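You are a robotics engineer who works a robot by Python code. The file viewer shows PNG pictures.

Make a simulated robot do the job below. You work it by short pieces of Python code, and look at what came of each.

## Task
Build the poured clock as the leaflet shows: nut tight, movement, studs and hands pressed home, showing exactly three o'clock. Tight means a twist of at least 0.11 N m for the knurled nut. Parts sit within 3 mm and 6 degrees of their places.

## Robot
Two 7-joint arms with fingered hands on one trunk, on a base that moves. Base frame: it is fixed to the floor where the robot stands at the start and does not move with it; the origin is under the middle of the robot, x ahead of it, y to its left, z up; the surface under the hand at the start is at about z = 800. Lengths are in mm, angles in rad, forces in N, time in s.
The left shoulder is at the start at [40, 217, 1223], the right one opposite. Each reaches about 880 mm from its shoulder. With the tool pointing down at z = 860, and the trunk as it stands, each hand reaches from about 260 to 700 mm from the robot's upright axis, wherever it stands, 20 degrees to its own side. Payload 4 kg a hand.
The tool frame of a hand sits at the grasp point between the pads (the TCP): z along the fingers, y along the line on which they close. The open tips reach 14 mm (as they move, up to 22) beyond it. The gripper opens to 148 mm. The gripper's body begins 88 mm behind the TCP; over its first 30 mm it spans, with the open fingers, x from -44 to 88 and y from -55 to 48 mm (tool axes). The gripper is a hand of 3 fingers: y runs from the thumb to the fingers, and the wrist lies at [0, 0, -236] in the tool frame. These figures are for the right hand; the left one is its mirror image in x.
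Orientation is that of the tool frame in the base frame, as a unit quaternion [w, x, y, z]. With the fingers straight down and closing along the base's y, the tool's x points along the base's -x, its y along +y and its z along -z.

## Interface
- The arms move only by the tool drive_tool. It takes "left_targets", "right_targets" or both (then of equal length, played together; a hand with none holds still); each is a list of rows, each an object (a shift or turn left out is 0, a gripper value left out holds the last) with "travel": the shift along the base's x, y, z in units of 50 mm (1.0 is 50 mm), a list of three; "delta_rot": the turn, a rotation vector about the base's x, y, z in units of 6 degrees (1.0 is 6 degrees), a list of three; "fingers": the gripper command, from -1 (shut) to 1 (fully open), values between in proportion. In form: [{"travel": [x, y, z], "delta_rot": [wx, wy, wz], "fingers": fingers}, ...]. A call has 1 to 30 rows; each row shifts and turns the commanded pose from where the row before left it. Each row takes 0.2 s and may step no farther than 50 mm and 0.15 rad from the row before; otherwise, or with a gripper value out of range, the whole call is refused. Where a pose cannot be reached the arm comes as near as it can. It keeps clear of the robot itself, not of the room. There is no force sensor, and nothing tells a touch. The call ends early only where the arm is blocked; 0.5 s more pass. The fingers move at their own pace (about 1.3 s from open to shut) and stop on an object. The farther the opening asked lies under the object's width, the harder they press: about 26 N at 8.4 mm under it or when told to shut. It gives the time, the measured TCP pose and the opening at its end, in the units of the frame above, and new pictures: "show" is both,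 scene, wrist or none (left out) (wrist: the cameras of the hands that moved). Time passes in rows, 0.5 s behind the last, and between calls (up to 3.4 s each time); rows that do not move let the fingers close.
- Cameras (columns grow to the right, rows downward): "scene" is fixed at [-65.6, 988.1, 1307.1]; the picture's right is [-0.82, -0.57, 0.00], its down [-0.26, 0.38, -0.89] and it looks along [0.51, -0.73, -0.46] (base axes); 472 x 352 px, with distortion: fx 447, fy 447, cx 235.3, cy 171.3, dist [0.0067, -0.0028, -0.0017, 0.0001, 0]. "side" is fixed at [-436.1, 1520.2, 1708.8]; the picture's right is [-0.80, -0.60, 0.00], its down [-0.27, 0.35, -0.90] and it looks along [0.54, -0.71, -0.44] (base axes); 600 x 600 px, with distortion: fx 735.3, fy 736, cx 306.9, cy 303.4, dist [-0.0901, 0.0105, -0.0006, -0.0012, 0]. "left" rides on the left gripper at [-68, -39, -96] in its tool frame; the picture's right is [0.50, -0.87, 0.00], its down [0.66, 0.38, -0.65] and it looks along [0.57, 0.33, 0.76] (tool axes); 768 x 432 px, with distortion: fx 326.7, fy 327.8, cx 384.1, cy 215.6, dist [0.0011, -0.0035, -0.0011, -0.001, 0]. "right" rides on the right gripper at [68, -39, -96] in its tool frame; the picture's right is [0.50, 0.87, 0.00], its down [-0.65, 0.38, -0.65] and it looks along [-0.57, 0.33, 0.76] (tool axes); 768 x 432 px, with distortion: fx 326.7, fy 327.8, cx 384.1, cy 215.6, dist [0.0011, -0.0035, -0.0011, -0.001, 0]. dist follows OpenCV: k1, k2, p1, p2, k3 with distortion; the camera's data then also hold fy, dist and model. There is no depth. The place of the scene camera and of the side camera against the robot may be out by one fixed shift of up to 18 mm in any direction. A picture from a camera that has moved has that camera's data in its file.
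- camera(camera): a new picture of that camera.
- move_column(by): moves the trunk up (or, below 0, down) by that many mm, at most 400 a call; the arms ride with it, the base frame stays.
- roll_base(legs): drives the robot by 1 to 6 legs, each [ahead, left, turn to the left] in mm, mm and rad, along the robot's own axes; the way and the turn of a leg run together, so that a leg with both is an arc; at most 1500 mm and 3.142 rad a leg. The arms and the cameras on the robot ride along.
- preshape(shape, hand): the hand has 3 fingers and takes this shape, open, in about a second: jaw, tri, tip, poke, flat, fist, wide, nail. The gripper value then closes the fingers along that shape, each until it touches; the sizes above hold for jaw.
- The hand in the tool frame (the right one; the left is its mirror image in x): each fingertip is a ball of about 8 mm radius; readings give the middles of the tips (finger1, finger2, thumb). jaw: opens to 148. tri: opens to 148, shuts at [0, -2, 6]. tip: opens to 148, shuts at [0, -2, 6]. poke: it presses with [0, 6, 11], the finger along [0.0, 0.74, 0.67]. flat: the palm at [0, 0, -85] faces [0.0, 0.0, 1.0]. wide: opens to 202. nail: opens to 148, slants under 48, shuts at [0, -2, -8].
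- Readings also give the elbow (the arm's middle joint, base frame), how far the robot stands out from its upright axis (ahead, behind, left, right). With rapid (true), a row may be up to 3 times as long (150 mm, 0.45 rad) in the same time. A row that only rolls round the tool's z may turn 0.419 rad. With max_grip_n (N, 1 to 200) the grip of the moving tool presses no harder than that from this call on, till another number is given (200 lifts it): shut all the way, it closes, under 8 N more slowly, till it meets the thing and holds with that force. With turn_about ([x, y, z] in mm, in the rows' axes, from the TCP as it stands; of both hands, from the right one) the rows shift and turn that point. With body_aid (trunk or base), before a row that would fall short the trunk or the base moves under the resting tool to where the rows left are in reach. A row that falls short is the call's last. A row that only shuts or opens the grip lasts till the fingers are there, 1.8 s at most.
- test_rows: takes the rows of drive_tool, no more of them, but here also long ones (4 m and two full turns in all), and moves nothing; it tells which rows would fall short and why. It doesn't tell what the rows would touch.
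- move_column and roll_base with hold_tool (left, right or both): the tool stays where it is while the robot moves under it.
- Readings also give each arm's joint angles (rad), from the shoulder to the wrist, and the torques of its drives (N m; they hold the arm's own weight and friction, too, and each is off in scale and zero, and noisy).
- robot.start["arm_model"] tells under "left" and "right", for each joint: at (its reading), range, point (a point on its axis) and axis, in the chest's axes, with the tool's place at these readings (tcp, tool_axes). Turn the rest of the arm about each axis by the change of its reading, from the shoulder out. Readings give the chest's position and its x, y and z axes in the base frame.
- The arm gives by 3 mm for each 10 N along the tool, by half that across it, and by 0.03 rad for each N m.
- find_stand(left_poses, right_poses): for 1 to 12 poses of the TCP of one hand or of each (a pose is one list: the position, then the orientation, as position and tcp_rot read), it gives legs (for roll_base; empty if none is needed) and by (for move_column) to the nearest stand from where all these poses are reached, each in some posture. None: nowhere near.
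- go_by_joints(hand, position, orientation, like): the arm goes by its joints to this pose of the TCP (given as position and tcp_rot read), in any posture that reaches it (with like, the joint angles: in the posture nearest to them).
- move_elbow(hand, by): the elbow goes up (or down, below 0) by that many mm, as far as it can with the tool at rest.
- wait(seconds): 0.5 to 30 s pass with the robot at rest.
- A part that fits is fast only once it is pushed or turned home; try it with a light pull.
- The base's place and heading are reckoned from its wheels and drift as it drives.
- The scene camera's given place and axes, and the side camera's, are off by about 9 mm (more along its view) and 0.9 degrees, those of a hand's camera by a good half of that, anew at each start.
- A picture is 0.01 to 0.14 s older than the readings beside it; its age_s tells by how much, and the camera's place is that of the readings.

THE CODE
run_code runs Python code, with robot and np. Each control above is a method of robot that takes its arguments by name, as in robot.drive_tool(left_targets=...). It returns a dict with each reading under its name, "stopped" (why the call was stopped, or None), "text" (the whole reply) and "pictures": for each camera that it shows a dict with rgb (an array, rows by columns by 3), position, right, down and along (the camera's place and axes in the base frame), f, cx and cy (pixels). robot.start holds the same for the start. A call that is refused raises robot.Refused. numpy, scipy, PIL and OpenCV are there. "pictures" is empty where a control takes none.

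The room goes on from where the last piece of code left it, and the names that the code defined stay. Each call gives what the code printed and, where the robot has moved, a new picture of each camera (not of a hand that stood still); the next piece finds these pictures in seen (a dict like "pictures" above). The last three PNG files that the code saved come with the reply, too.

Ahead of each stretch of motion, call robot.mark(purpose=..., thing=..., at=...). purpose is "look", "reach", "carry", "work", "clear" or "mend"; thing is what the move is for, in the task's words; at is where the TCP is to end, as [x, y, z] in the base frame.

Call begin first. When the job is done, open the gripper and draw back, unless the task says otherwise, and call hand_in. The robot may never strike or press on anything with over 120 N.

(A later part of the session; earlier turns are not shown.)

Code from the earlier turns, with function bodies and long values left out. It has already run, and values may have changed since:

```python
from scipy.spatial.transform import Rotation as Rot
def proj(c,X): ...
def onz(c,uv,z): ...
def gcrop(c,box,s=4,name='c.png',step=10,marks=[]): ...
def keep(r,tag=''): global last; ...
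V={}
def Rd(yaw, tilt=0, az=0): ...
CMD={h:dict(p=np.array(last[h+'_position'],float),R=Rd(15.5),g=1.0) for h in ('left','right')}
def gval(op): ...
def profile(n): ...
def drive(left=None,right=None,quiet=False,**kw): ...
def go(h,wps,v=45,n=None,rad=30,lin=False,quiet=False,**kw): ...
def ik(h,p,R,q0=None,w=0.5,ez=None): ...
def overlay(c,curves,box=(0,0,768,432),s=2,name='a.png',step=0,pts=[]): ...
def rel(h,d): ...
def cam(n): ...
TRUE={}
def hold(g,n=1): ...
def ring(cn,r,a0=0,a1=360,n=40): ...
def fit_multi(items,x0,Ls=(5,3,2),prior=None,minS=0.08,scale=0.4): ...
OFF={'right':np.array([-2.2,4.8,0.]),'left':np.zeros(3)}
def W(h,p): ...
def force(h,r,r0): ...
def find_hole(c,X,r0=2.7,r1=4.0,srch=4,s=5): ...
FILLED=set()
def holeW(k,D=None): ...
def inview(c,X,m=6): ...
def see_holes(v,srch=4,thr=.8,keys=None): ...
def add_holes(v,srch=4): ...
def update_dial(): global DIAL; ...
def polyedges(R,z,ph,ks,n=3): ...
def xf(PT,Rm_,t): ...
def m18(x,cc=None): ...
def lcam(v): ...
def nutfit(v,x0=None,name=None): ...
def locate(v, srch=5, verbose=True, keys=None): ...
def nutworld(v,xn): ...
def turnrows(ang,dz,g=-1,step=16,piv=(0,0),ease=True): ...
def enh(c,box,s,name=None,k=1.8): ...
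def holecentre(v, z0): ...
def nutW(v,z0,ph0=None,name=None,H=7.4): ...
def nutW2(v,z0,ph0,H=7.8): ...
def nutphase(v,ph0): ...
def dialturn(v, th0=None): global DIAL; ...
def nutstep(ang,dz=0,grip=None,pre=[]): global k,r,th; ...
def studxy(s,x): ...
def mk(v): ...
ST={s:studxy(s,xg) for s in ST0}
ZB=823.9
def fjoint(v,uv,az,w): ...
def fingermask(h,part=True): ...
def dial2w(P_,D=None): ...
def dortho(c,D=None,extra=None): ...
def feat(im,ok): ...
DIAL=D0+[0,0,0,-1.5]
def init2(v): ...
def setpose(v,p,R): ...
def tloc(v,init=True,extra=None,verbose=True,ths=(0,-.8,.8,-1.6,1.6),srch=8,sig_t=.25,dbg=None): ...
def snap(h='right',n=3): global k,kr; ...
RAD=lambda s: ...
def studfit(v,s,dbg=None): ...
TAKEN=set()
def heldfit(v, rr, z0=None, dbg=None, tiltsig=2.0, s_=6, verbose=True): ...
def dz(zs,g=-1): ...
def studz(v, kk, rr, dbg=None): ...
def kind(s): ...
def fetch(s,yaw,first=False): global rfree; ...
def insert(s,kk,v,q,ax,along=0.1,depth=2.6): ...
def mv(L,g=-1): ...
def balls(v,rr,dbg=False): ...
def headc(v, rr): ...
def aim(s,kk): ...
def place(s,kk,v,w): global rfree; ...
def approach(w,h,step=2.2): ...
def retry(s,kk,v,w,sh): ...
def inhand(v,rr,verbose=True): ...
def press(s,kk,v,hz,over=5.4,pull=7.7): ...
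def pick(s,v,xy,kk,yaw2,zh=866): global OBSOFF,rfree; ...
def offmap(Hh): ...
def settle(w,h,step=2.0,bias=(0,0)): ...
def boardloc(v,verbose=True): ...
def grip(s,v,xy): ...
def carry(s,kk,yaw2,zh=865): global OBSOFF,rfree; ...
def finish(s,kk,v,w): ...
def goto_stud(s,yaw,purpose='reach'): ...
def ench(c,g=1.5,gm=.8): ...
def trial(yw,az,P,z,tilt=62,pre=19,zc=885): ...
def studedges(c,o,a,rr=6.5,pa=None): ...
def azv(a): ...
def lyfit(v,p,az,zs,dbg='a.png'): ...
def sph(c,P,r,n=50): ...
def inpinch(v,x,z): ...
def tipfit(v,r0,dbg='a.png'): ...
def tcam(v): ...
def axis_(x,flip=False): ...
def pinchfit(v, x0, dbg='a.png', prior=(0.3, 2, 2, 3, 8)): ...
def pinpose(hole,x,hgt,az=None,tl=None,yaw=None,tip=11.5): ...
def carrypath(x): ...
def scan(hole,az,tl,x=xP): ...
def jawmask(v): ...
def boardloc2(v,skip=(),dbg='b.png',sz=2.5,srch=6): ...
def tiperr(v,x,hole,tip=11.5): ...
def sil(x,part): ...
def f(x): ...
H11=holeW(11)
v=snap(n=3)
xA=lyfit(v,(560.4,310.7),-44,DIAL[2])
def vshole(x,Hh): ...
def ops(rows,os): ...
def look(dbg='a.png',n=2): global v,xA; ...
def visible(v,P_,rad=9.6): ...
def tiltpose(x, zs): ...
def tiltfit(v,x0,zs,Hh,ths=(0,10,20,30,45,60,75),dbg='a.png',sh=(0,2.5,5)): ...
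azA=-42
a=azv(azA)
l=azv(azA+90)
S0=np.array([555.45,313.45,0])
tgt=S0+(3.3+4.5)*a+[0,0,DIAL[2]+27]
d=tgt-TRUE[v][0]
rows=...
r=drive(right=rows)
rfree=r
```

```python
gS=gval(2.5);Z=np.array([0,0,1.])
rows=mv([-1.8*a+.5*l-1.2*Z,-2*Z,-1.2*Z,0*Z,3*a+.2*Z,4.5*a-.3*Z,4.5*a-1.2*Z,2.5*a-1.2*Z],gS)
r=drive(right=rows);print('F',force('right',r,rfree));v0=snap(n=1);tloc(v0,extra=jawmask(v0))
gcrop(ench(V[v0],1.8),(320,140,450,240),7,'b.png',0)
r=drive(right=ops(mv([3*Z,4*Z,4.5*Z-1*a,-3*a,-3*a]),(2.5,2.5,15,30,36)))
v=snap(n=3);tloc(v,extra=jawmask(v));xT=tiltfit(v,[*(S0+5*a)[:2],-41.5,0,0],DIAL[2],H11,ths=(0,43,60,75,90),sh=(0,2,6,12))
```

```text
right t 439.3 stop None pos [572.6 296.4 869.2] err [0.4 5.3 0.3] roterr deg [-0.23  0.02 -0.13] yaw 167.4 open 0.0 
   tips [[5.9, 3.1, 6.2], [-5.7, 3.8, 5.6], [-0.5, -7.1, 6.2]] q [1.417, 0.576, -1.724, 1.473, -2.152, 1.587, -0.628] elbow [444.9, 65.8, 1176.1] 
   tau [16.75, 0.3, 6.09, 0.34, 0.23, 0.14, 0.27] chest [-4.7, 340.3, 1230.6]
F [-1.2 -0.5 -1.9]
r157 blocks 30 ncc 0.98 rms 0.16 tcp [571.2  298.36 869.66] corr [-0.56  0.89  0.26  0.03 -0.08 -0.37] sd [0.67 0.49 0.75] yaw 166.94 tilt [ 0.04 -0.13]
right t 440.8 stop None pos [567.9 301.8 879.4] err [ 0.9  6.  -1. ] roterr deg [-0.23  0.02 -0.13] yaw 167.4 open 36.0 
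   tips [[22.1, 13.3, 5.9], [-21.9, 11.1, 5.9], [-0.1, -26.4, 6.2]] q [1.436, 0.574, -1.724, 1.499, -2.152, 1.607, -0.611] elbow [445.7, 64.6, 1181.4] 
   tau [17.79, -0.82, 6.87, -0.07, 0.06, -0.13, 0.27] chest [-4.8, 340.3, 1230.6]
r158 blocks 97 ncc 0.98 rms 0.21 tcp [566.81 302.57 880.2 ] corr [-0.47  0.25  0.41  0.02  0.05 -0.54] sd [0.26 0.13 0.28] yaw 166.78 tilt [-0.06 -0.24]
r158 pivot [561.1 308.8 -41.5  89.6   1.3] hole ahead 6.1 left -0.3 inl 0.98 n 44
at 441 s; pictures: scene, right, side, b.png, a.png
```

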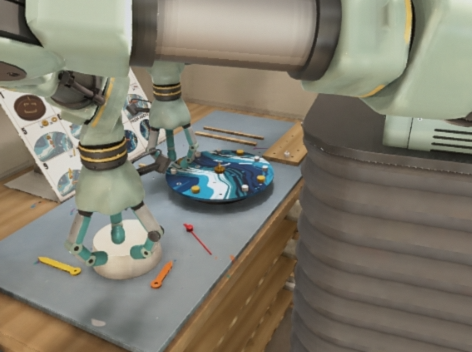

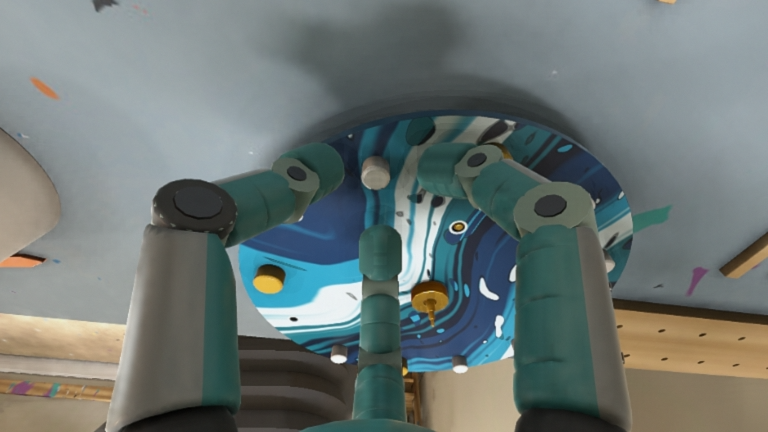

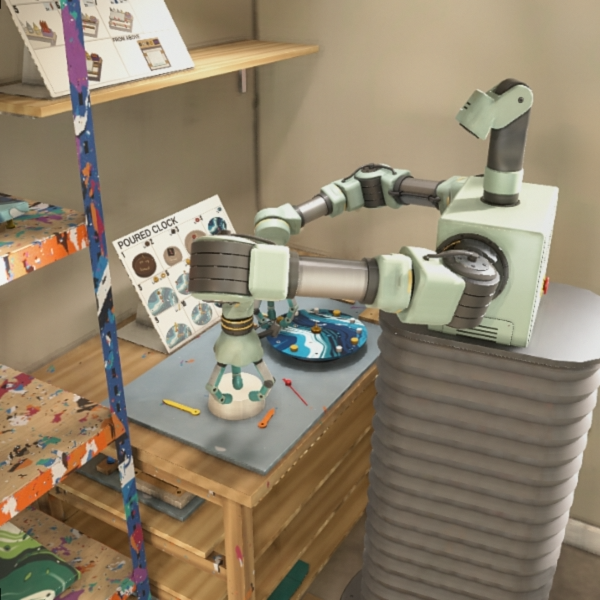

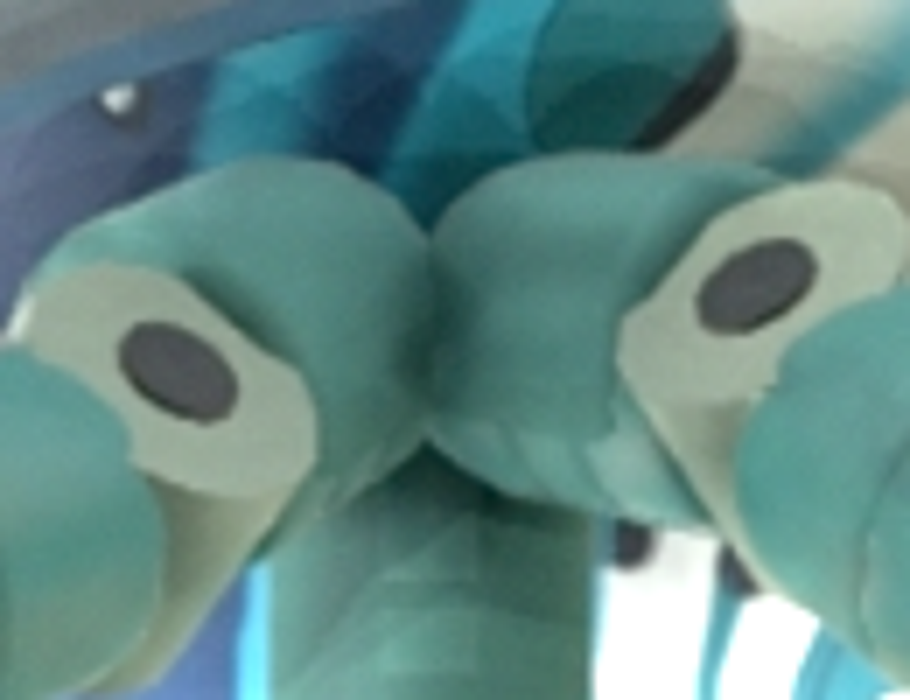

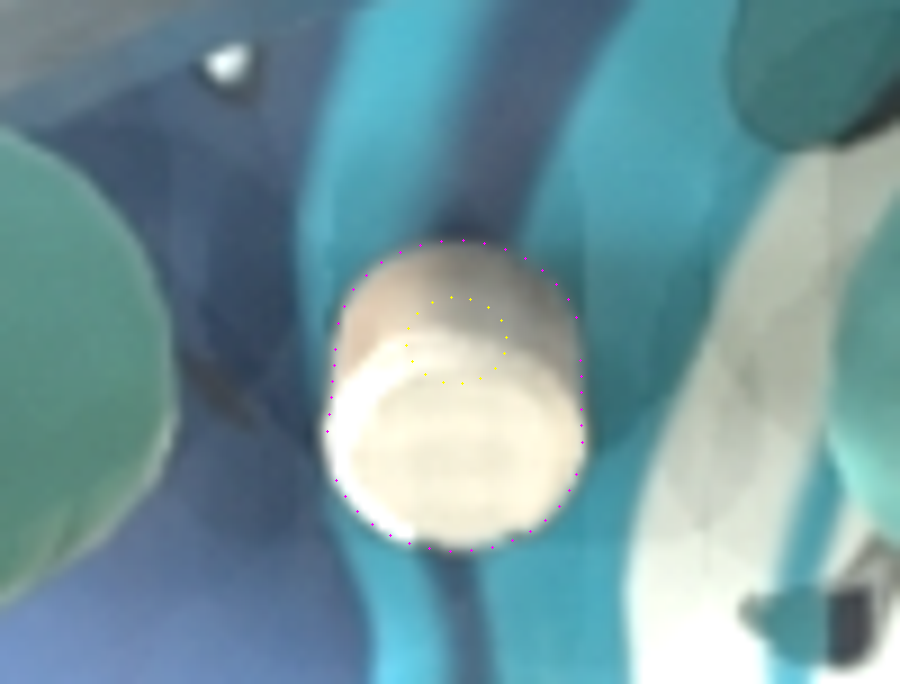

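```python
h0=studz(v,11,6.5);rfree=last
d=H11-TRUE[v][0];robot.mark(purpose='work',thing='white stud at 11: press home',at=[float(H11[0]),float(H11[1]),float(DIAL[2]+19)])
rows=ops(mv([(d[0]*.4,d[1]*.4,0),(d[0]*.4,d[1]*.4,-.5),(d[0]*.2,d[1]*.2,-1),(0,0,-1.5),(0,0,-2),(0,0,-2.2),(0,0,-2.2),(0,0,-2),(0,0,-1.6)]),(29,21,13,6,2.5,2.5,2.5,2.5,2.5))
r=drive(right=rows);F=force('right',r,rfree);print('F',F)
if F[2]>-7:
    r=drive(right=dz([-min(2.5,(8.5+F[2])*.6)],gS));F=force('right',r,rfree);print('F',F)
v0=snap(n=1);tloc(v0,extra=jawmask(v0))
zz=CMD['right']['p'][2]
r=drive(right=ops(dz([3,3.5,2,0,0]),(2.5,2.5,16,28,28)))
v=snap(n=3);tloc(v,extra=jawmask(v));studz(v,11,6.5);xT=tiltfit(v,[561.1,308.8,-41.5,90,0],DIAL[2],H11,ths=(90,),sh=(0,))
```

```text
r158 head over dial 0.89 side -0.03 inl 0.89
right t 443.5 stop None pos [564.5 304.3 873. ] err [-1.2  6.5  5.6] roterr deg [-0.01 -0.11 -0.36] yaw 167.1 open 0.0 
   tips [[7.6, 4.8, 7.1], [-6.9, 4.3, 6.7], [-0.1, -6.4, 6.4]] q [1.419, 0.565, -1.724, 1.491, -2.157, 1.592, -0.602] elbow [445.9, 68.5, 1176.1] 
   tau [14.46, -0.45, 4.92, -0.98, -0.28, -0.48, 0.22] chest [-5.7, 338.7, 1231.3]
F [ 1.9  0.4 -7.9]
r159 blocks 29 ncc 0.98 rms 0.23 tcp [564.41 304.86 871.51] corr [-0.27  0.18 -0.88 -0.04  0.05 -0.58] sd [0.82 0.52 0.9 ] yaw 166.65 tilt [-0.02 -0.08]
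right t 445.0 stop None pos [565.2 303.9 876. ] err [-0.5  6.1  0.1] roterr deg [-0.22  0.14 -0.13] yaw 167.4 open 27.0 
   tips [[19.5, 10.8, 5.6], [-19.4, 10.8, 5.3], [-0.1, -22.3, 6.5]] q [1.429, 0.569, -1.726, 1.501, -2.155, 1.602, -0.599] elbow [446.5, 68.3, 1178.6] 
   tau [18.59, 0.18, 6.89, -0.1, 0.02, -0.08, 0.27] chest [-3.8, 339.1, 1232.0]
r160 blocks 84 ncc 0.98 rms 0.22 tcp [564.5  305.52 876.32] corr [-0.08  1.09 -0.13 -0.02 -0.02 -0.54] sd [0.3  0.14 0.31] yaw 166.77 tilt [-0.1  -0.22]
r160 head over dial 0.21 side 0.04 inl 0.87
r160 pivot [ 5.607e+02  3.089e+02 -4.160e+01  8.990e+01  1.000e-01] hole ahead 6.5 left -0.1 inl 0.95 n 44
at 445 s; pictures: scene, right, side, a.png
```

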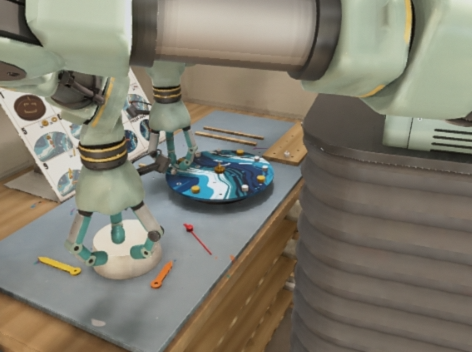

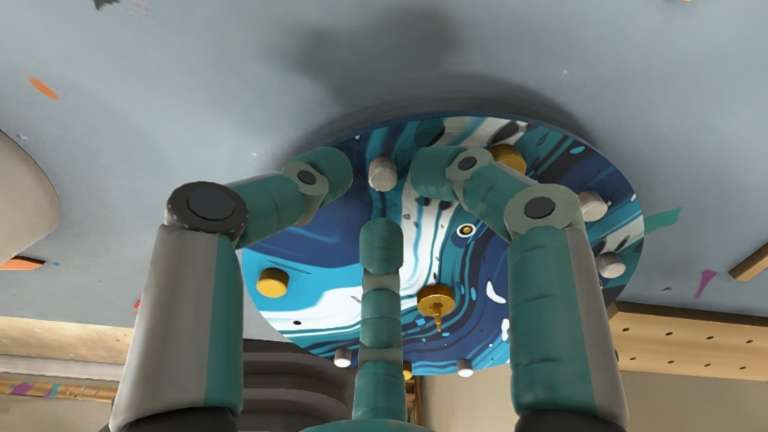

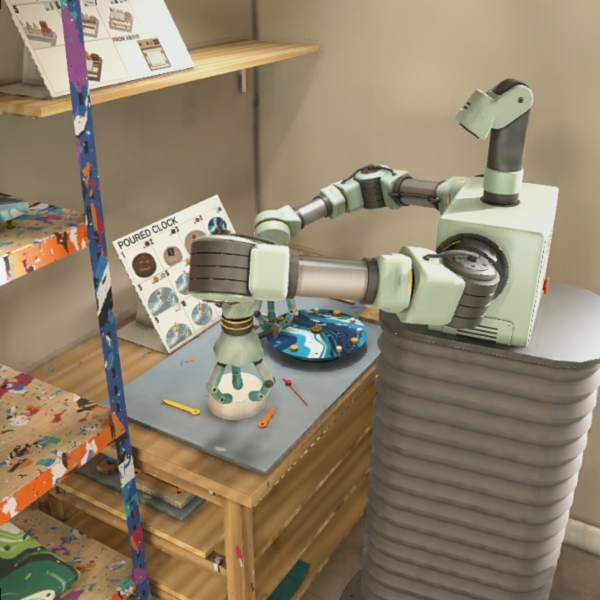

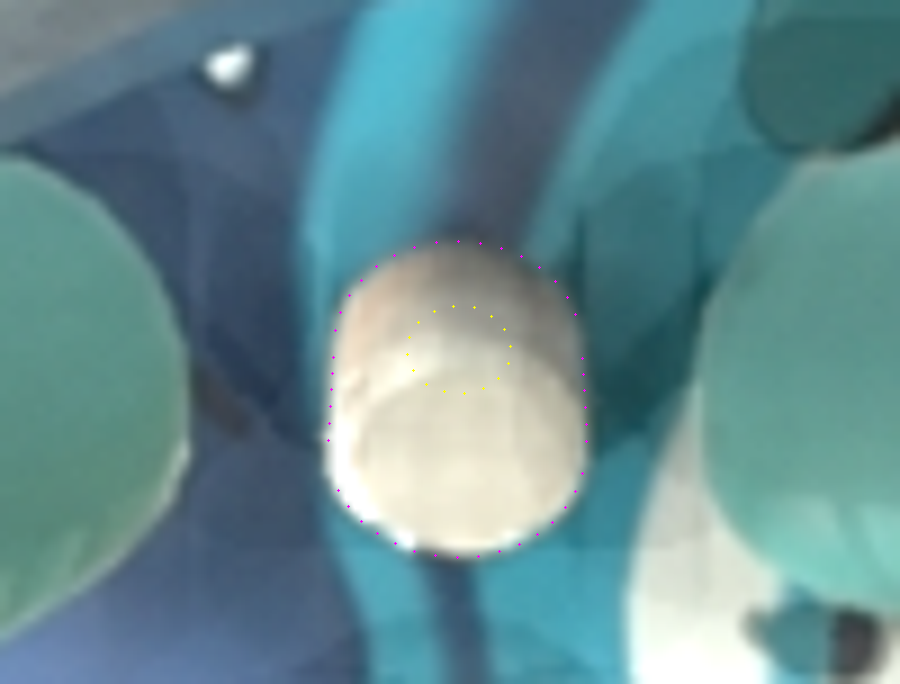

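```python
d=H11+[0,0,15.2]-TRUE[v][0];print(d);rfree=last
robot.mark(purpose='work',thing='white stud at 11: light pull',at=[float(H11[0]),float(H11[1]),float(DIAL[2]+18)])
r=drive(right=ops(mv([(d[0]*.5,d[1]*.5,d[2]*.2),(d[0]*.5,d[1]*.5,d[2]*.35),(0,0,d[2]*.3),(0,0,d[2]*.15),(0,0,0),(0,0,0),(0,0,0),(0,0,1.5),(0,0,1.5)]),(28,28,26,22,17,12,8,8,8)),max_grip_n=8)
print('F',force('right',r,rfree));v=snap(n=2);tloc(v,extra=jawmask(v));studz(v,11,6.5);gcrop(ench(V[v],1.8),(320,140,450,240),7,'b.png',0);pass
```

```text
[  1.01210042  -0.99108752 -12.88371669]
right t 448.1 stop None pos [565.7 302.4 866.4] err [-1.   5.6  0.4] roterr deg [-0.22  0.14 -0.13] yaw 167.4 open 15.6 
   tips [[8.3, 5.2, 3.4], [-9.2, 4.7, 3.9], [-0.6, -12.5, 3.6]] q [1.412, 0.567, -1.728, 1.487, -2.159, 1.583, -0.602] elbow [445.5, 70.5, 1172.1] 
   tau [18.28, 0.12, 6.5, -0.77, -0.19, -0.17, 0.2] chest [-4.1, 339.0, 1232.0]
F [ 1.  -0.3 -1.4]
r161 blocks 48 ncc 0.97 rms 0.25 tcp [564.82 303.44 865.96] corr [-1.31  0.82 -0.38  0.01  0.01 -0.59] sd [0.54 0.33 0.53] yaw 166.77 tilt [-0.08 -0.22]
r161 head over dial 0.43 side -0.33 inl 0.92
at 448 s; pictures: scene, right, side, b.png
```

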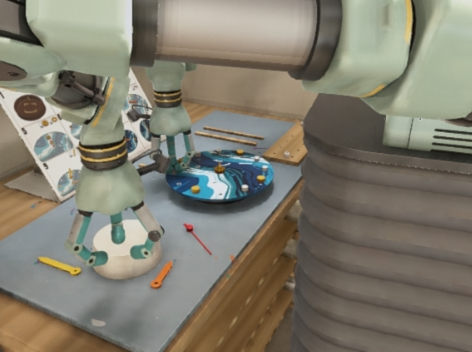

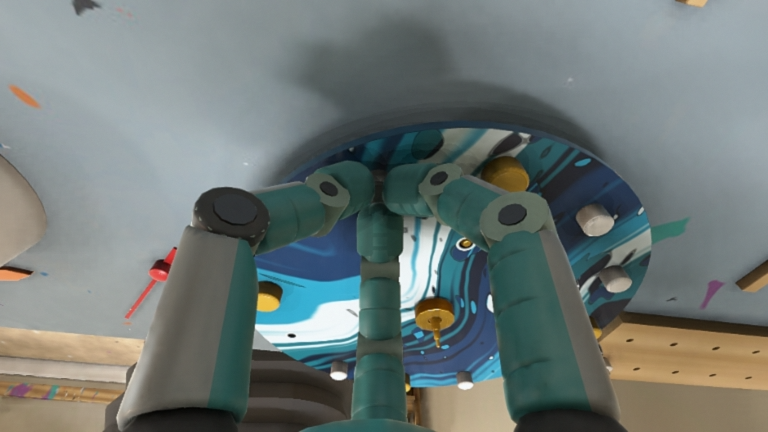

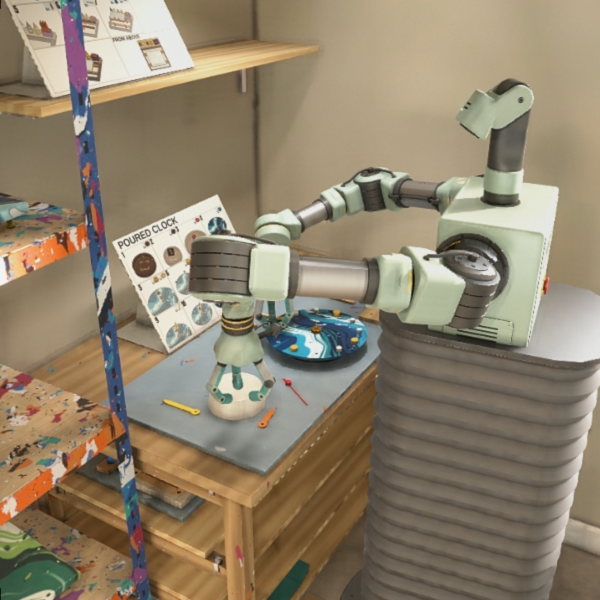

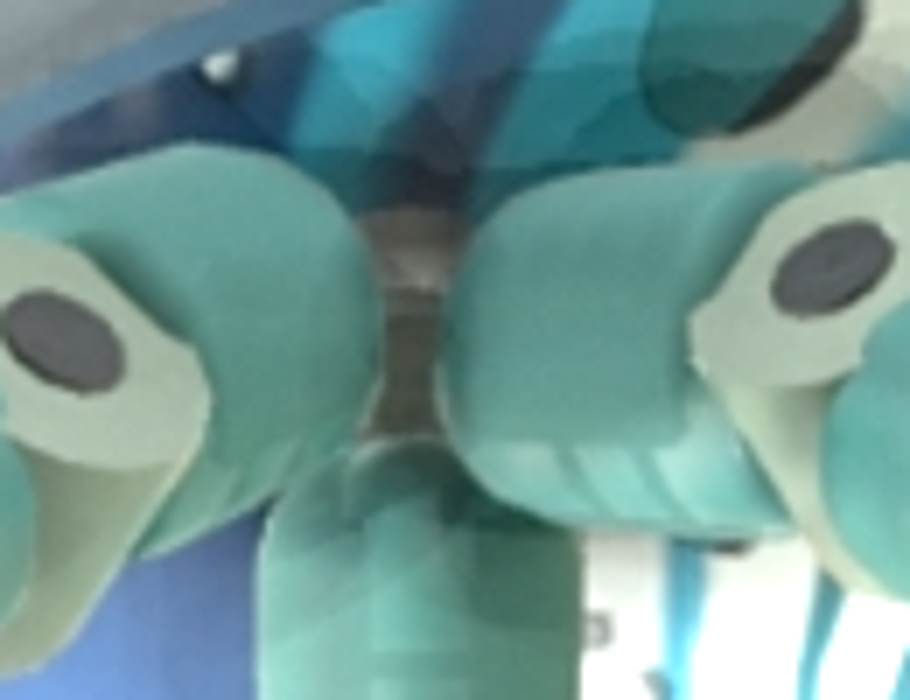

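```python
FILLED.add(11);TAKEN=set(TAKEN)
robot.mark(purpose='clear',thing='white stud at 11',at=[565.0,303.0,892.0])
g0=gval(32);drive(right=hold(g0,1),quiet=True,max_grip_n=10)
OFF['right']=np.array([-1.,5.,0.])
robot.mark(purpose='mend',thing='white stud standing upside down on the board',at=[418.0,32.0,861.0])
wps=[(rel('right',[0,0,26]),None,g0),(W('right',[425,45,890]),Rd(217),g0),(W('right',[418,32,861]),Rd(217),g0)]
r=go('right',wps,v=46,rad=22);rfree=r
v=snap(n=4);boardloc2(v)
def upfit(v,p,dbg='a.png'):
    c=cam(v);best=None;pa=100
    for d in ((0,0),(2,0),(-2,0),(0,2),(0,-2)):
        x,i=fit_multi([(c,lambda x:studedges(c,[x[0],x[1],ZB+10],[0,0,1.],pa=pa))],[p[0]+d[0],p[1]+d[1]],Ls=(6,3,1.5),prior=[6,6],minS=.04)
        if best is None or i['inl']*i['n']>best[1]['inl']*best[1]['n']: best=(x,i)
    x,i=best;u=proj(c,np.array([x[0],x[1],ZB+6.5]))[0].astype(int);print(v,'upside down at',x.round(2),'inl %.2f'%i['inl'])
    overlay(c,[i['cur'][0][0]],(u[0]-60,u[1]-45,u[0]+60,u[1]+45),7,dbg);return x
xB=upfit(v,(418,32))
```

```text
right t 451.9 stop None pos [418.   33.5 861.8] err [-1.   6.5  0.8] roterr deg [ 0.07 -0.22 -0.28] yaw -143.3 open 31.5 
   tips [[19.6, 11.7, 5.8], [-21.0, 12.3, 6.7], [-0.9, -23.6, 6.0]] q [1.487, 1.395, -1.967, 2.142, -2.262, 1.4, -1.532] elbow [269.9, -171.9, 1210.0] 
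   tau [7.21, 0.55, 5.85, 0.51, -0.01, -0.16, 0.28] chest [-5.2, 337.4, 1231.2]
r162 ['F1', 'N3', 'N4'] shift [ 0.24  0.11 -0.7 ] sd [0.07 0.15 0.21] inl 0.96 tcp [418.32  33.04 860.66] OFF [-0.7  6.  -0.3]
r162 upside down at [421.27  32.51] inl 0.62
at 452 s; pictures: scene, right, side, b.png, a.png
```

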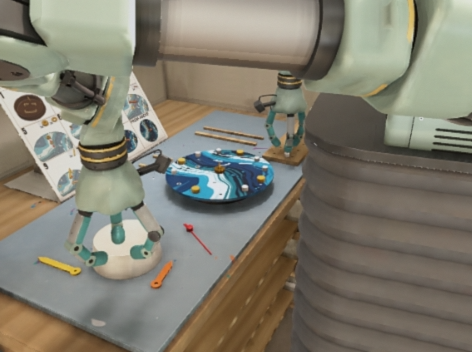

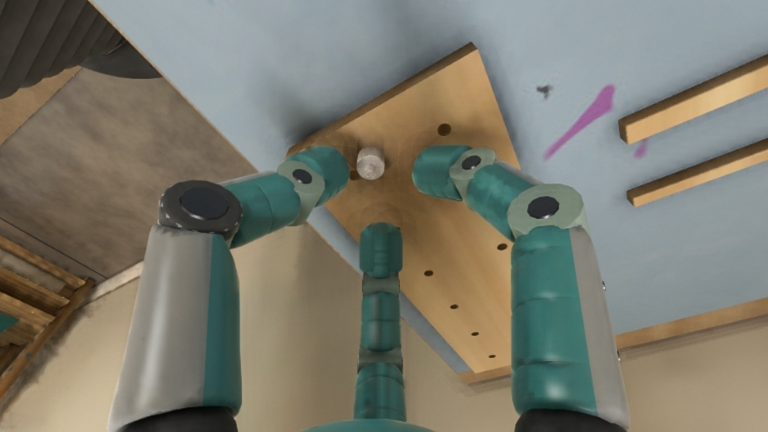

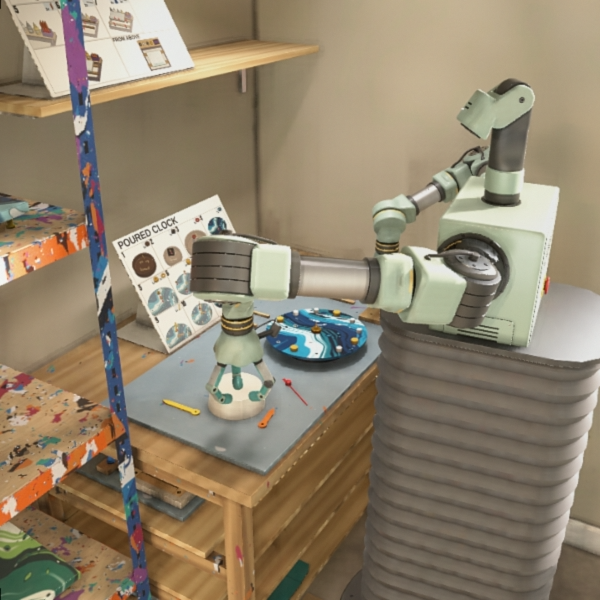

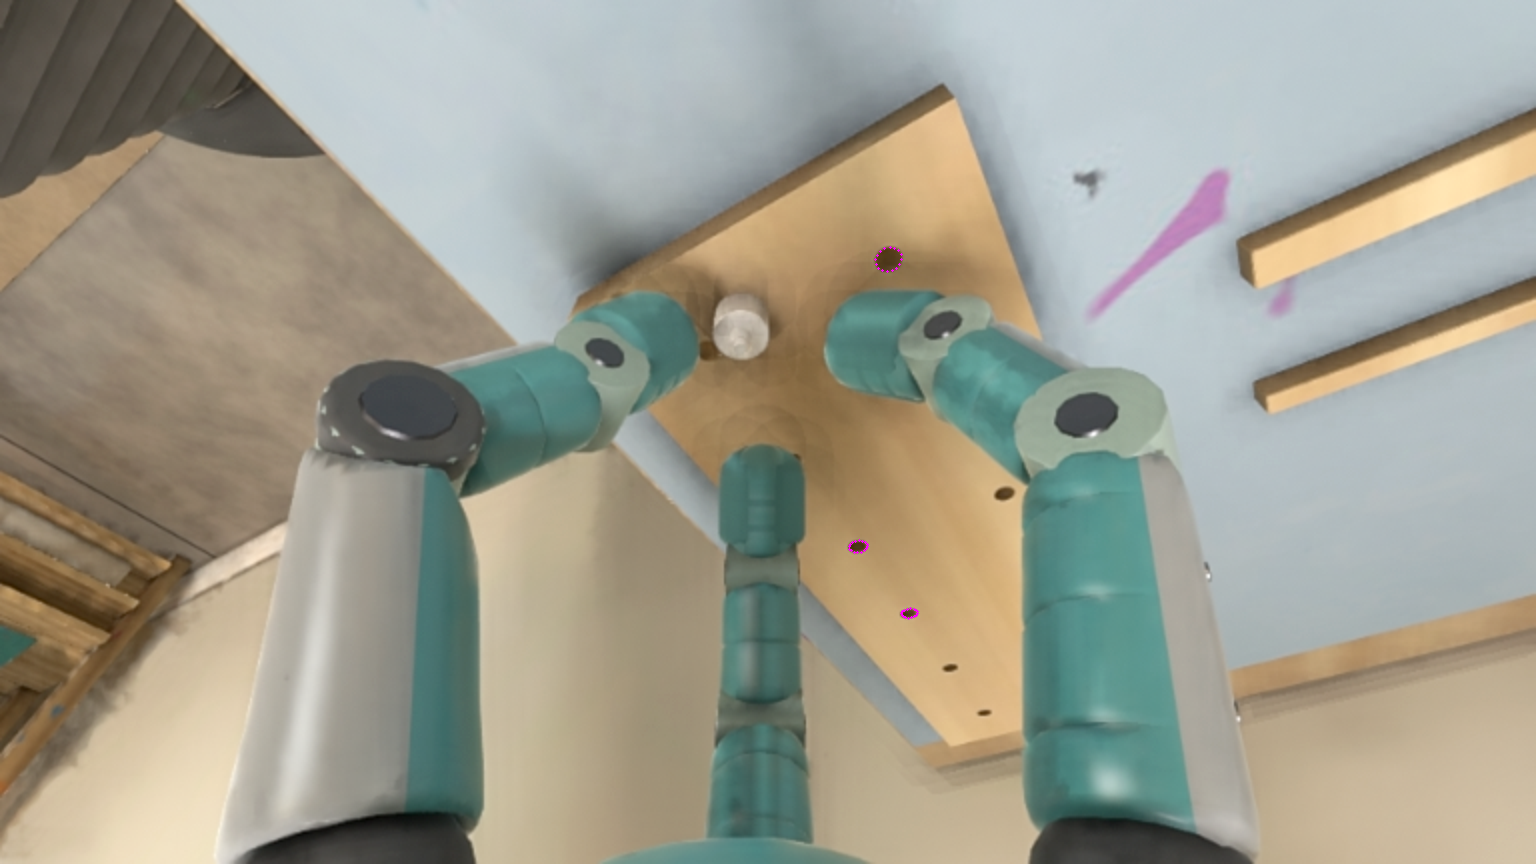

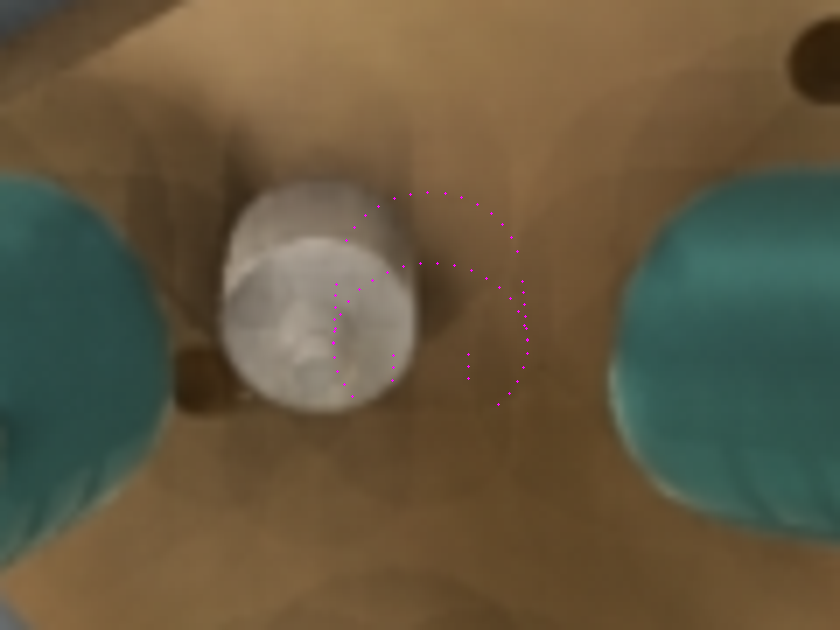

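```python
c=cam(v);p0=onz(c,(370.5,165.5),ZB+10);print(p0);xB=upfit(v,p0[:2])
print('board corners',onz(c,[(477,49),(290,153),(476,373)],ZB).round(1))
for s_ in ('F1','N2','F2'): d=ST[s_]-xB;print(s_,np.hypot(*d).round(1),np.degrees(np.arctan2(d[1],d[0])).round(1))
```

```text
[415.66807712  37.71226029 833.9       ]
r162 upside down at [415.03  36.94] inl 0.71
board corners [[ 473.5   64.1  823.9]
 [ 379.9   53.8  823.9]
 [ 409.7 -221.5  823.9]]
F1 36.9 -0.7
N2 51.8 -97.6
F2 62.0 -46.5
at 452 s; pictures: a.png
```

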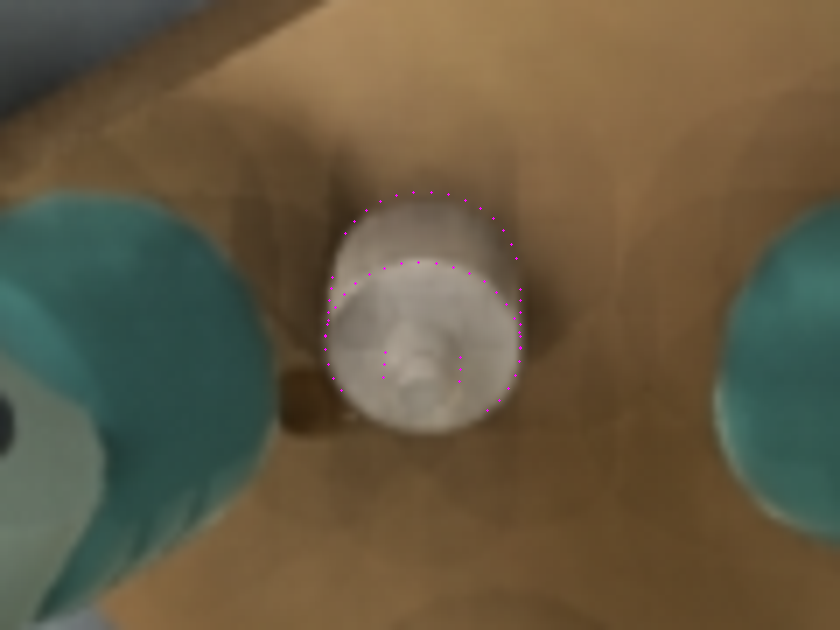

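```python
B0=np.array([415.3,37.1,0]);azB=-1.5;a=azv(azB);l=azv(azB+90);HF=np.array([*ST['F1'],ZB])
d=B0+[0,0,ZB+27.1]-TRUE[v][0];print(d)
robot.mark(purpose='mend',thing='white stud: tip it onto its side',at=[*map(float,B0+20*a+[0,0,ZB+36])])
rows=ops(mv([(d[0]*u,d[1]*u,d[2]*w) for u,w in ((.3,0),(.4,0),(.3,.1),(0,.15),(0,.2),(0,.25),(0,.2),(0,.1),(0,0))]),(26,20,14,8,2.5,2.5,2.5,2.5,2.5))
for q_ in rows[:3]: q_['delta_rot']=[0,0,-8.3/3/6]
rows+=mv([3.5*a+.5*Z,5*a,5*a-.8*Z,3.5*a,3*a+4*Z,5*Z],gS)
rows+=ops(mv([-2*a,-3*a,-2*a]),(14,26,32))
r=drive(right=rows)
v=snap(n=3);boardloc2(v,dbg=None);c=cam(v);gcrop(ench(c,1.3),(290,110,490,250),6,'b.png',20);pass
```

```text
[-3.02335669  4.0637751  -9.6643407 ]
right t 456.0 stop None pos [428.4  35.9 860.3] err [-0.6  5.2  0.3] roterr deg [-0.   -0.   -0.35] yaw -151.6 open 32.6 
   tips [[20.9, 12.5, 5.8], [-21.7, 11.5, 5.0], [0.4, -24.3, 5.7]] q [1.461, 1.368, -1.934, 2.107, -2.25, 1.405, -1.398] elbow [281.7, -163.4, 1209.0] 
   tau [8.06, 0.89, 6.01, 0.59, 0.1, -0.05, 0.26] chest [-5.3, 337.4, 1231.2]
r163 ['F1', 'N3', 'N4'] shift [-0.12 -0.08 -0.92] sd [0.08 0.16 0.21] inl 0.98 tcp [428.06  36.35 858.99] OFF [-0.9  5.6 -1. ]
at 456 s; pictures: scene, right, side, b.png
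```

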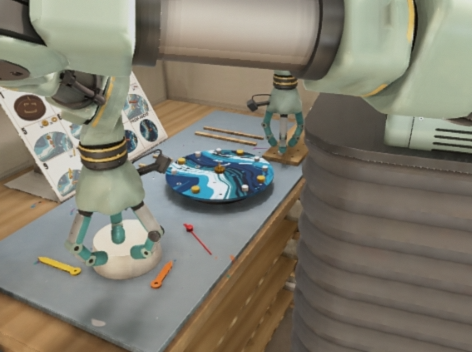

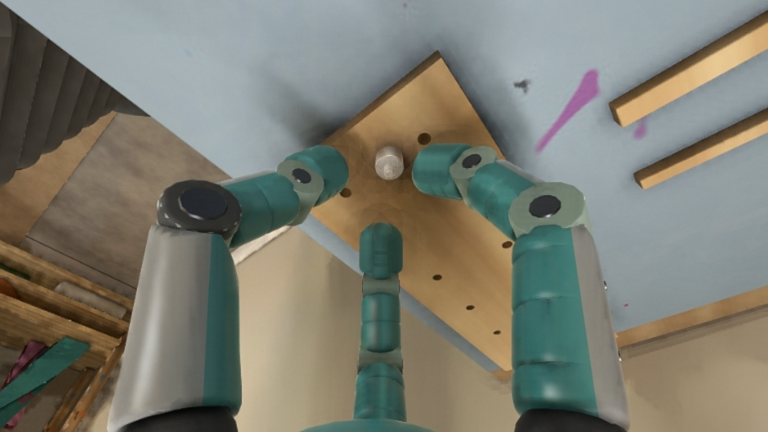

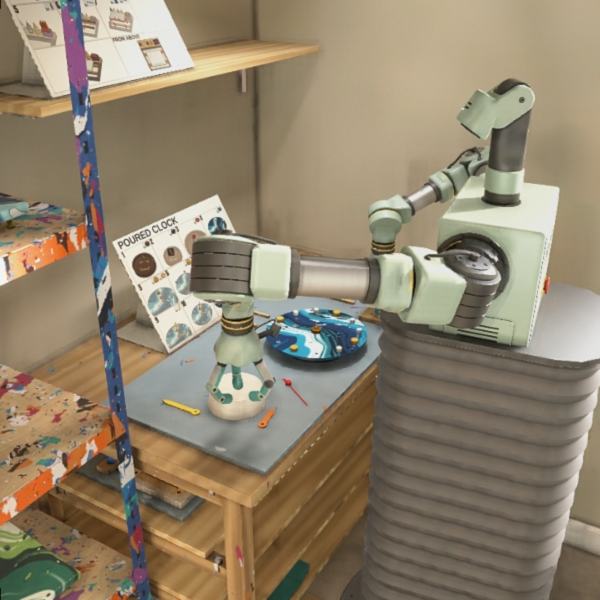

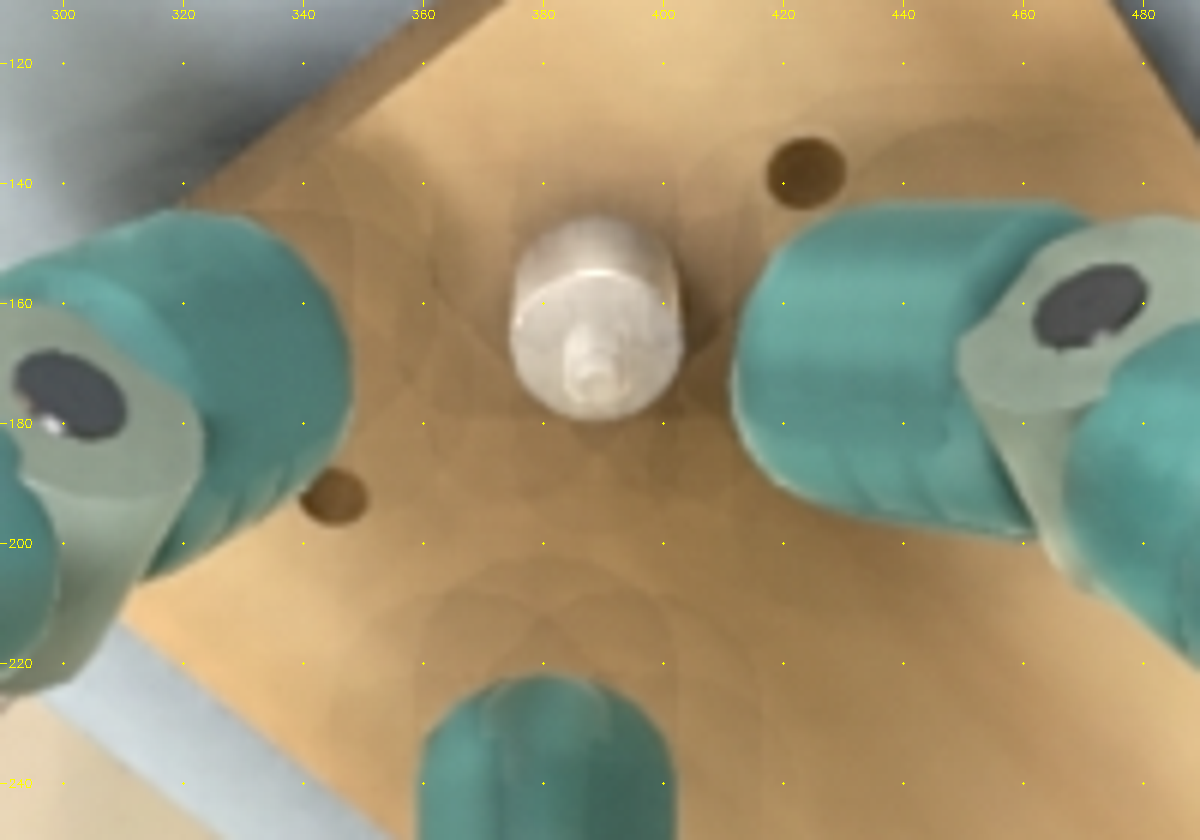

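```python
p0=onz(cam(v),(388.8,167.2),ZB+10);print(p0);xB=upfit(v,p0[:2],None)
B0=np.r_[(xB+p0[:2])/2,0];HF=np.array([*ST['F2'],ZB]);dd=HF[:2]-B0[:2];azB=np.degrees(np.arctan2(dd[1],dd[0]));Ld=np.hypot(*dd);print(B0,azB,Ld)
a=azv(azB);l=azv(azB+90);OFF['right']=TRUE[v][0]-CMD['right']['p']
st=B0-22*a+[0,0,ZB+15.7];d=st-TRUE[v][0];print(d)
robot.mark(purpose='mend',thing='white stud: tip it onto its side',at=[*map(float,HF-28*a+[0,0,30])])
rows=ops(mv([(d[0]*u,d[1]*u,d[2]*w) for u,w in ((.2,0),(.35,0),(.3,0),(.15,.1),(0,.25),(0,.3),(0,.25),(0,.1))]),(26,20,14,8,2.5,2.5,2.5,2.5))
sl=4+Ld-26.5
rows+=mv([a*sl*u for u in (.1,.2,.25,.25,.2)],gS)
rows+=mv([2.85*a+4*Z,3.6*a+3.1*Z,4.1*a+2.3*Z,2.9*a+1.1*Z,2.5*a+.6*Z,.5*a+2*Z],gS)
rows+=ops(mv([5*Z,2*Z+a,2*a,2*a]),(2.5,14,26,32))
r=drive(right=rows)
v=snap(n=3);boardloc2(v,dbg=None);c=cam(v);gcrop(ench(c,1.3),(290,110,490,250),6,'b.png',20);pass
```

```text
[433.29253643  37.10074088 833.9       ]
r163 upside down at [433.41  37.12] inl 0.71
[433.35368202  37.1128445    0.        ] -61.69640834659604 51.28309881259349
[ -5.14145293  20.12844626 -19.39266641]
right t 461.1 stop None pos [446.7  12.1 862.4] err [-0.9  5.5  1.7] roterr deg [-0.   -0.   -0.35] yaw -151.6 open 31.1 
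   tips [[19.3, 12.1, 6.0], [-20.1, 11.6, 5.8], [0.4, -24.3, 5.7]] q [1.452, 1.391, -1.901, 2.016, -2.197, 1.4, -1.522] elbow [273.0, -168.1, 1207.9] 
   tau [8.06, 0.65, 6.21, 0.06, 0.11, -0.08, 0.27] chest [-5.3, 337.4, 1231.2]
r164 ['F1', 'N2', 'N4', 'N5'] shift [-0.53  0.18 -1.12] sd [0.1  0.12 0.2 ] inl 0.92 tcp [446.37  12.3  860.6 ] OFF [-1.3  5.7 -0.1]
at 461 s; pictures: scene, right, side, b.png
```

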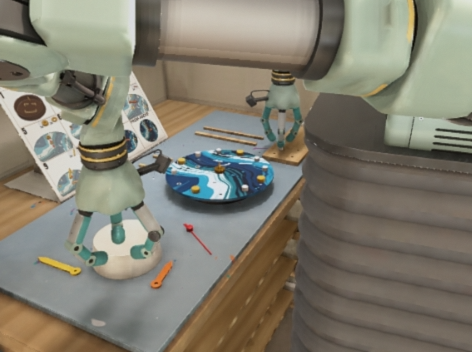

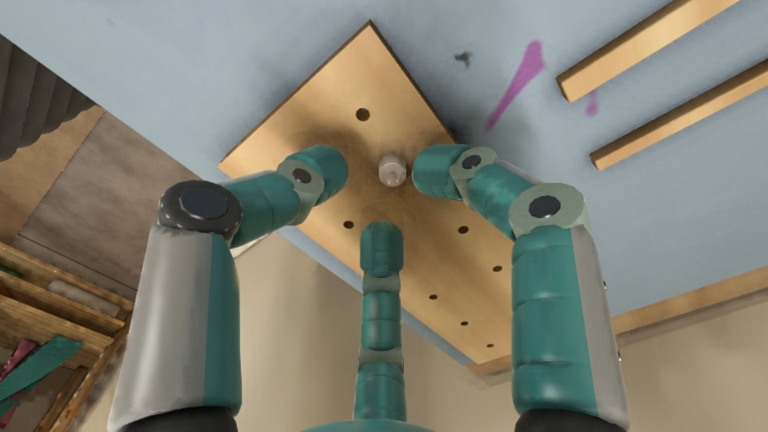

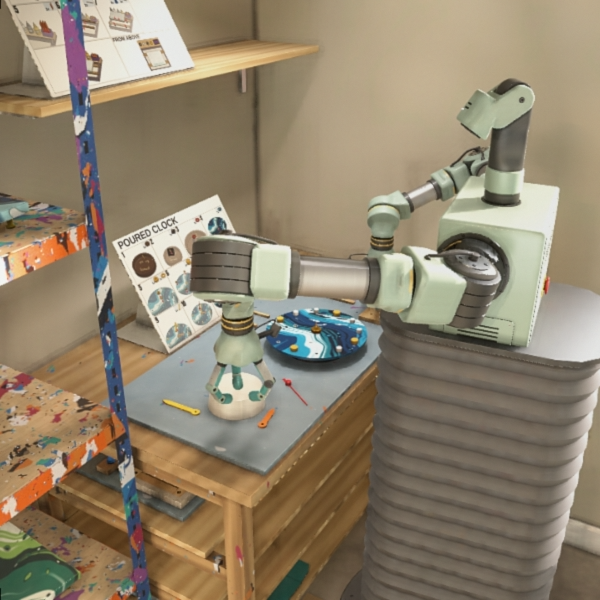

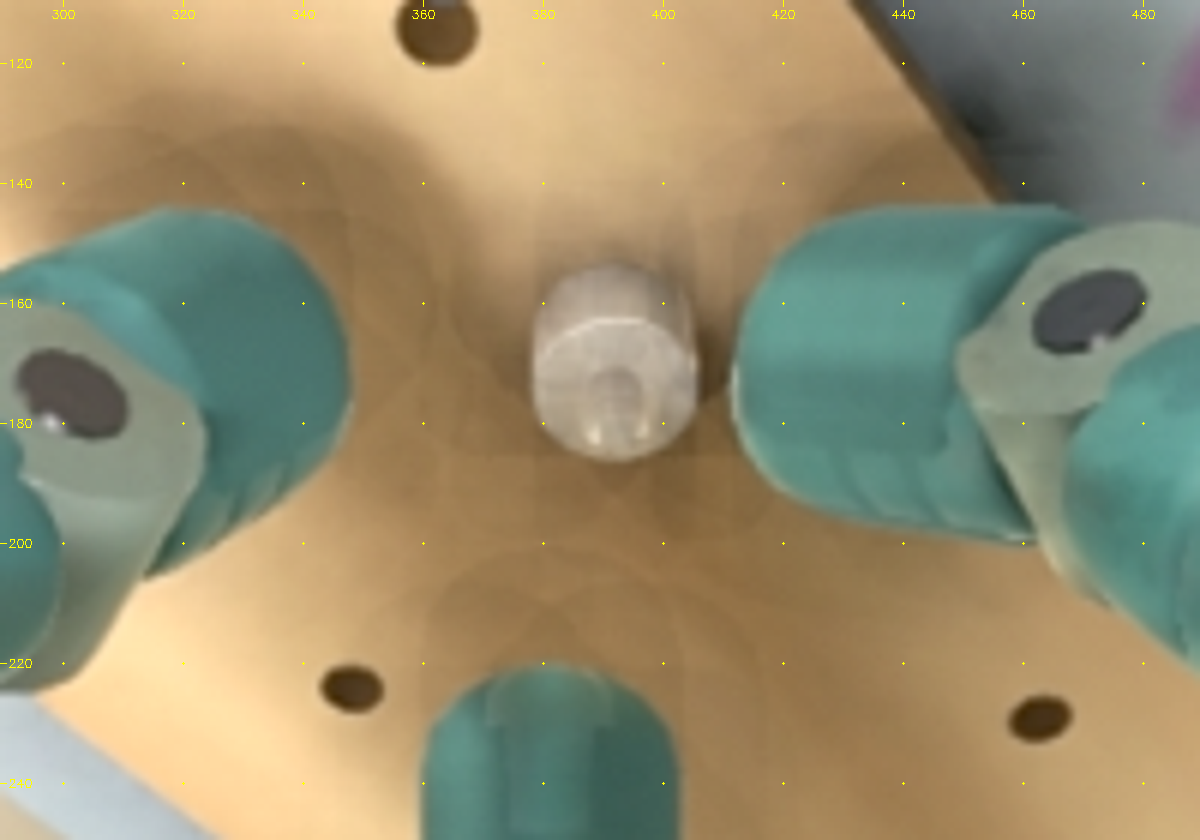

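```python
p0=onz(cam(v),(392,174.3),ZB+10);print(p0);xB=upfit(v,p0[:2],None);B0=np.r_[(xB+p0[:2])/2,0]
AZ=80;TL=65;OFF['right']=TRUE[v][0]-CMD['right']['p'];f_=azv(AZ)
tg=B0+9.6*f_;g0=gval(34)
robot.mark(purpose='mend',thing='white stud standing upside down on the board',at=[float(tg[0]),float(tg[1]),839.1])
wps=[(W('right',tg+[0,0,859]),Rd(170),g0),(W('right',tg+[0,0,845]),None,g0)]
r=go('right',wps,v=40,rad=3);rfree=r
v=snap(n=4);boardloc2(v,dbg=None);xB=upfit(v,B0[:2]);p,R=TRUE[v];print(R.T@(np.r_[xB,ZB]-p))
def tiltpath(Pc,Pc2,n=10,h=14.):
    # ball line's middle from Pc to Pc2 (true), h over the board, hand leaning to TL
    out=[]
    for u in profile(n):
        R=Rd(AZ+90,TL*u,AZ);c_=Pc*(1-u)+Pc2*u;c_[2]=ZB+h;out.append((W('right',c_-R@[0,9.6,6]),R))
    return out
def poserows(P_,g):
    rows=[];p=CMD['right']['p'];R=CMD['right']['R']
    for p2,R2 in P_:
        rows.append(dict(travel=((p2-p)/50).tolist(),delta_rot=(Rot.from_matrix(R2@R.T).as_rotvec()/np.radians(6)).tolist(),fingers=g));p,R=p2,R2
    return rows
Pc2=HF+(16.5+5-5.6)*f_;print(Pc2)
P_=tiltpath(np.r_[xB,0],Pc2,11);P_.append((P_[-1][0]-[0,0,7],P_[-1][1]));rows=poserows(P_,0);print(max(np.linalg.norm(q_['delta_rot'])*np.radians(6) for q_ in rows));print(robot.test_rows(right_targets=rows)['text'][:200])
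q=np.array(last['right_joint angles'])
for p,R in P_[::2]+P_[-1:]:
    q,e,el=ik('right',p,R,q);w_=p-236*R[:,2];print(p.round(),q.round(2),'%.1f'%e,el.round(),'wall e %.0f w %.0f'%(el[1]+313-.133*(el[0]-400),w_[1]+313-.133*(w_[0]-400)))
```

```text
[450.36234248   8.01671815 833.9       ]
r164 upside down at [450.41   8.02] inl 0.73
right t 463.3 stop None pos [453.3  17.5 844.8] err [-0.   5.7 -0.3] roterr deg [-0.12 -0.1  -0.21] yaw 169.8 open 33.0 
   tips [[20.8, 12.7, 5.6], [-20.7, 12.0, 5.9], [-0.2, -24.3, 5.6]] q [1.382, 1.351, -1.874, 1.972, -2.204, 1.353, -0.82] elbow [285.4, -160.5, 1205.1] 
   tau [8.3, 2.24, 6.59, 0.41, 0.06, -0.18, 0.29] chest [-5.2, 338.5, 1234.7]
r165 ['F5', 'N1', 'N2', 'N3', 'N6'] shift [-0.36 -0.09 -0.3 ] sd [0.11 0.12 0.11] inl 0.96 tcp [453.17  17.62 844.33] OFF [-0.2  5.8 -0.8]
r165 upside down at [450.32   7.78] inl 0.78
[-1.11483371 10.18839337 20.43215281]
[460.43023098   7.61920481 823.9       ]
0.12068766104216133
every row is in reach
right fingertips at the last pose, as now bent (base frame): [[482.0, 3.0, 828.0], [440.0, 10.0, 829.0], [464.0, 22.0, 863.0]]
[454.  11. 844.] [ 1.37  1.38 -1.87  1.94 -2.14  1.29 -0.87] 0.0 [ 274. -176. 1203.] wall e 154 w 306
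[455.  10. 846.] [ 1.32  1.47 -1.85  1.88 -1.84  1.04 -1.06] 0.0 [ 244. -192. 1207.] wall e 141 w 256
[457.   7. 848.] [ 1.25  1.52 -1.85  1.75 -1.36  0.85 -1.45] 0.0 [ 225. -201. 1209.] wall e 135 w 203
[459.   5. 849.] [ 1.13  1.52 -1.85  1.59 -0.79  0.85 -2.03] 0.0 [ 224. -201. 1203.] wall e 136 w 156
[460.   2. 849.] [ 0.96  1.45 -1.82  1.38 -0.39  1.09 -2.54] 0.0 [ 237. -193. 1184.] wall e 142 w 117
[461.   1. 849.] [ 0.86  1.39 -1.8   1.23 -0.27  1.31 -2.77] 0.0 [ 248. -184. 1164.] wall e 149 w 100
[461.   1. 842.] [ 0.84  1.37 -1.8   1.21 -0.26  1.32 -2.79] 0.0 [ 251. -181. 1159.] wall e 151 w 100
at 463 s; pictures: scene, right, side, a.png
```

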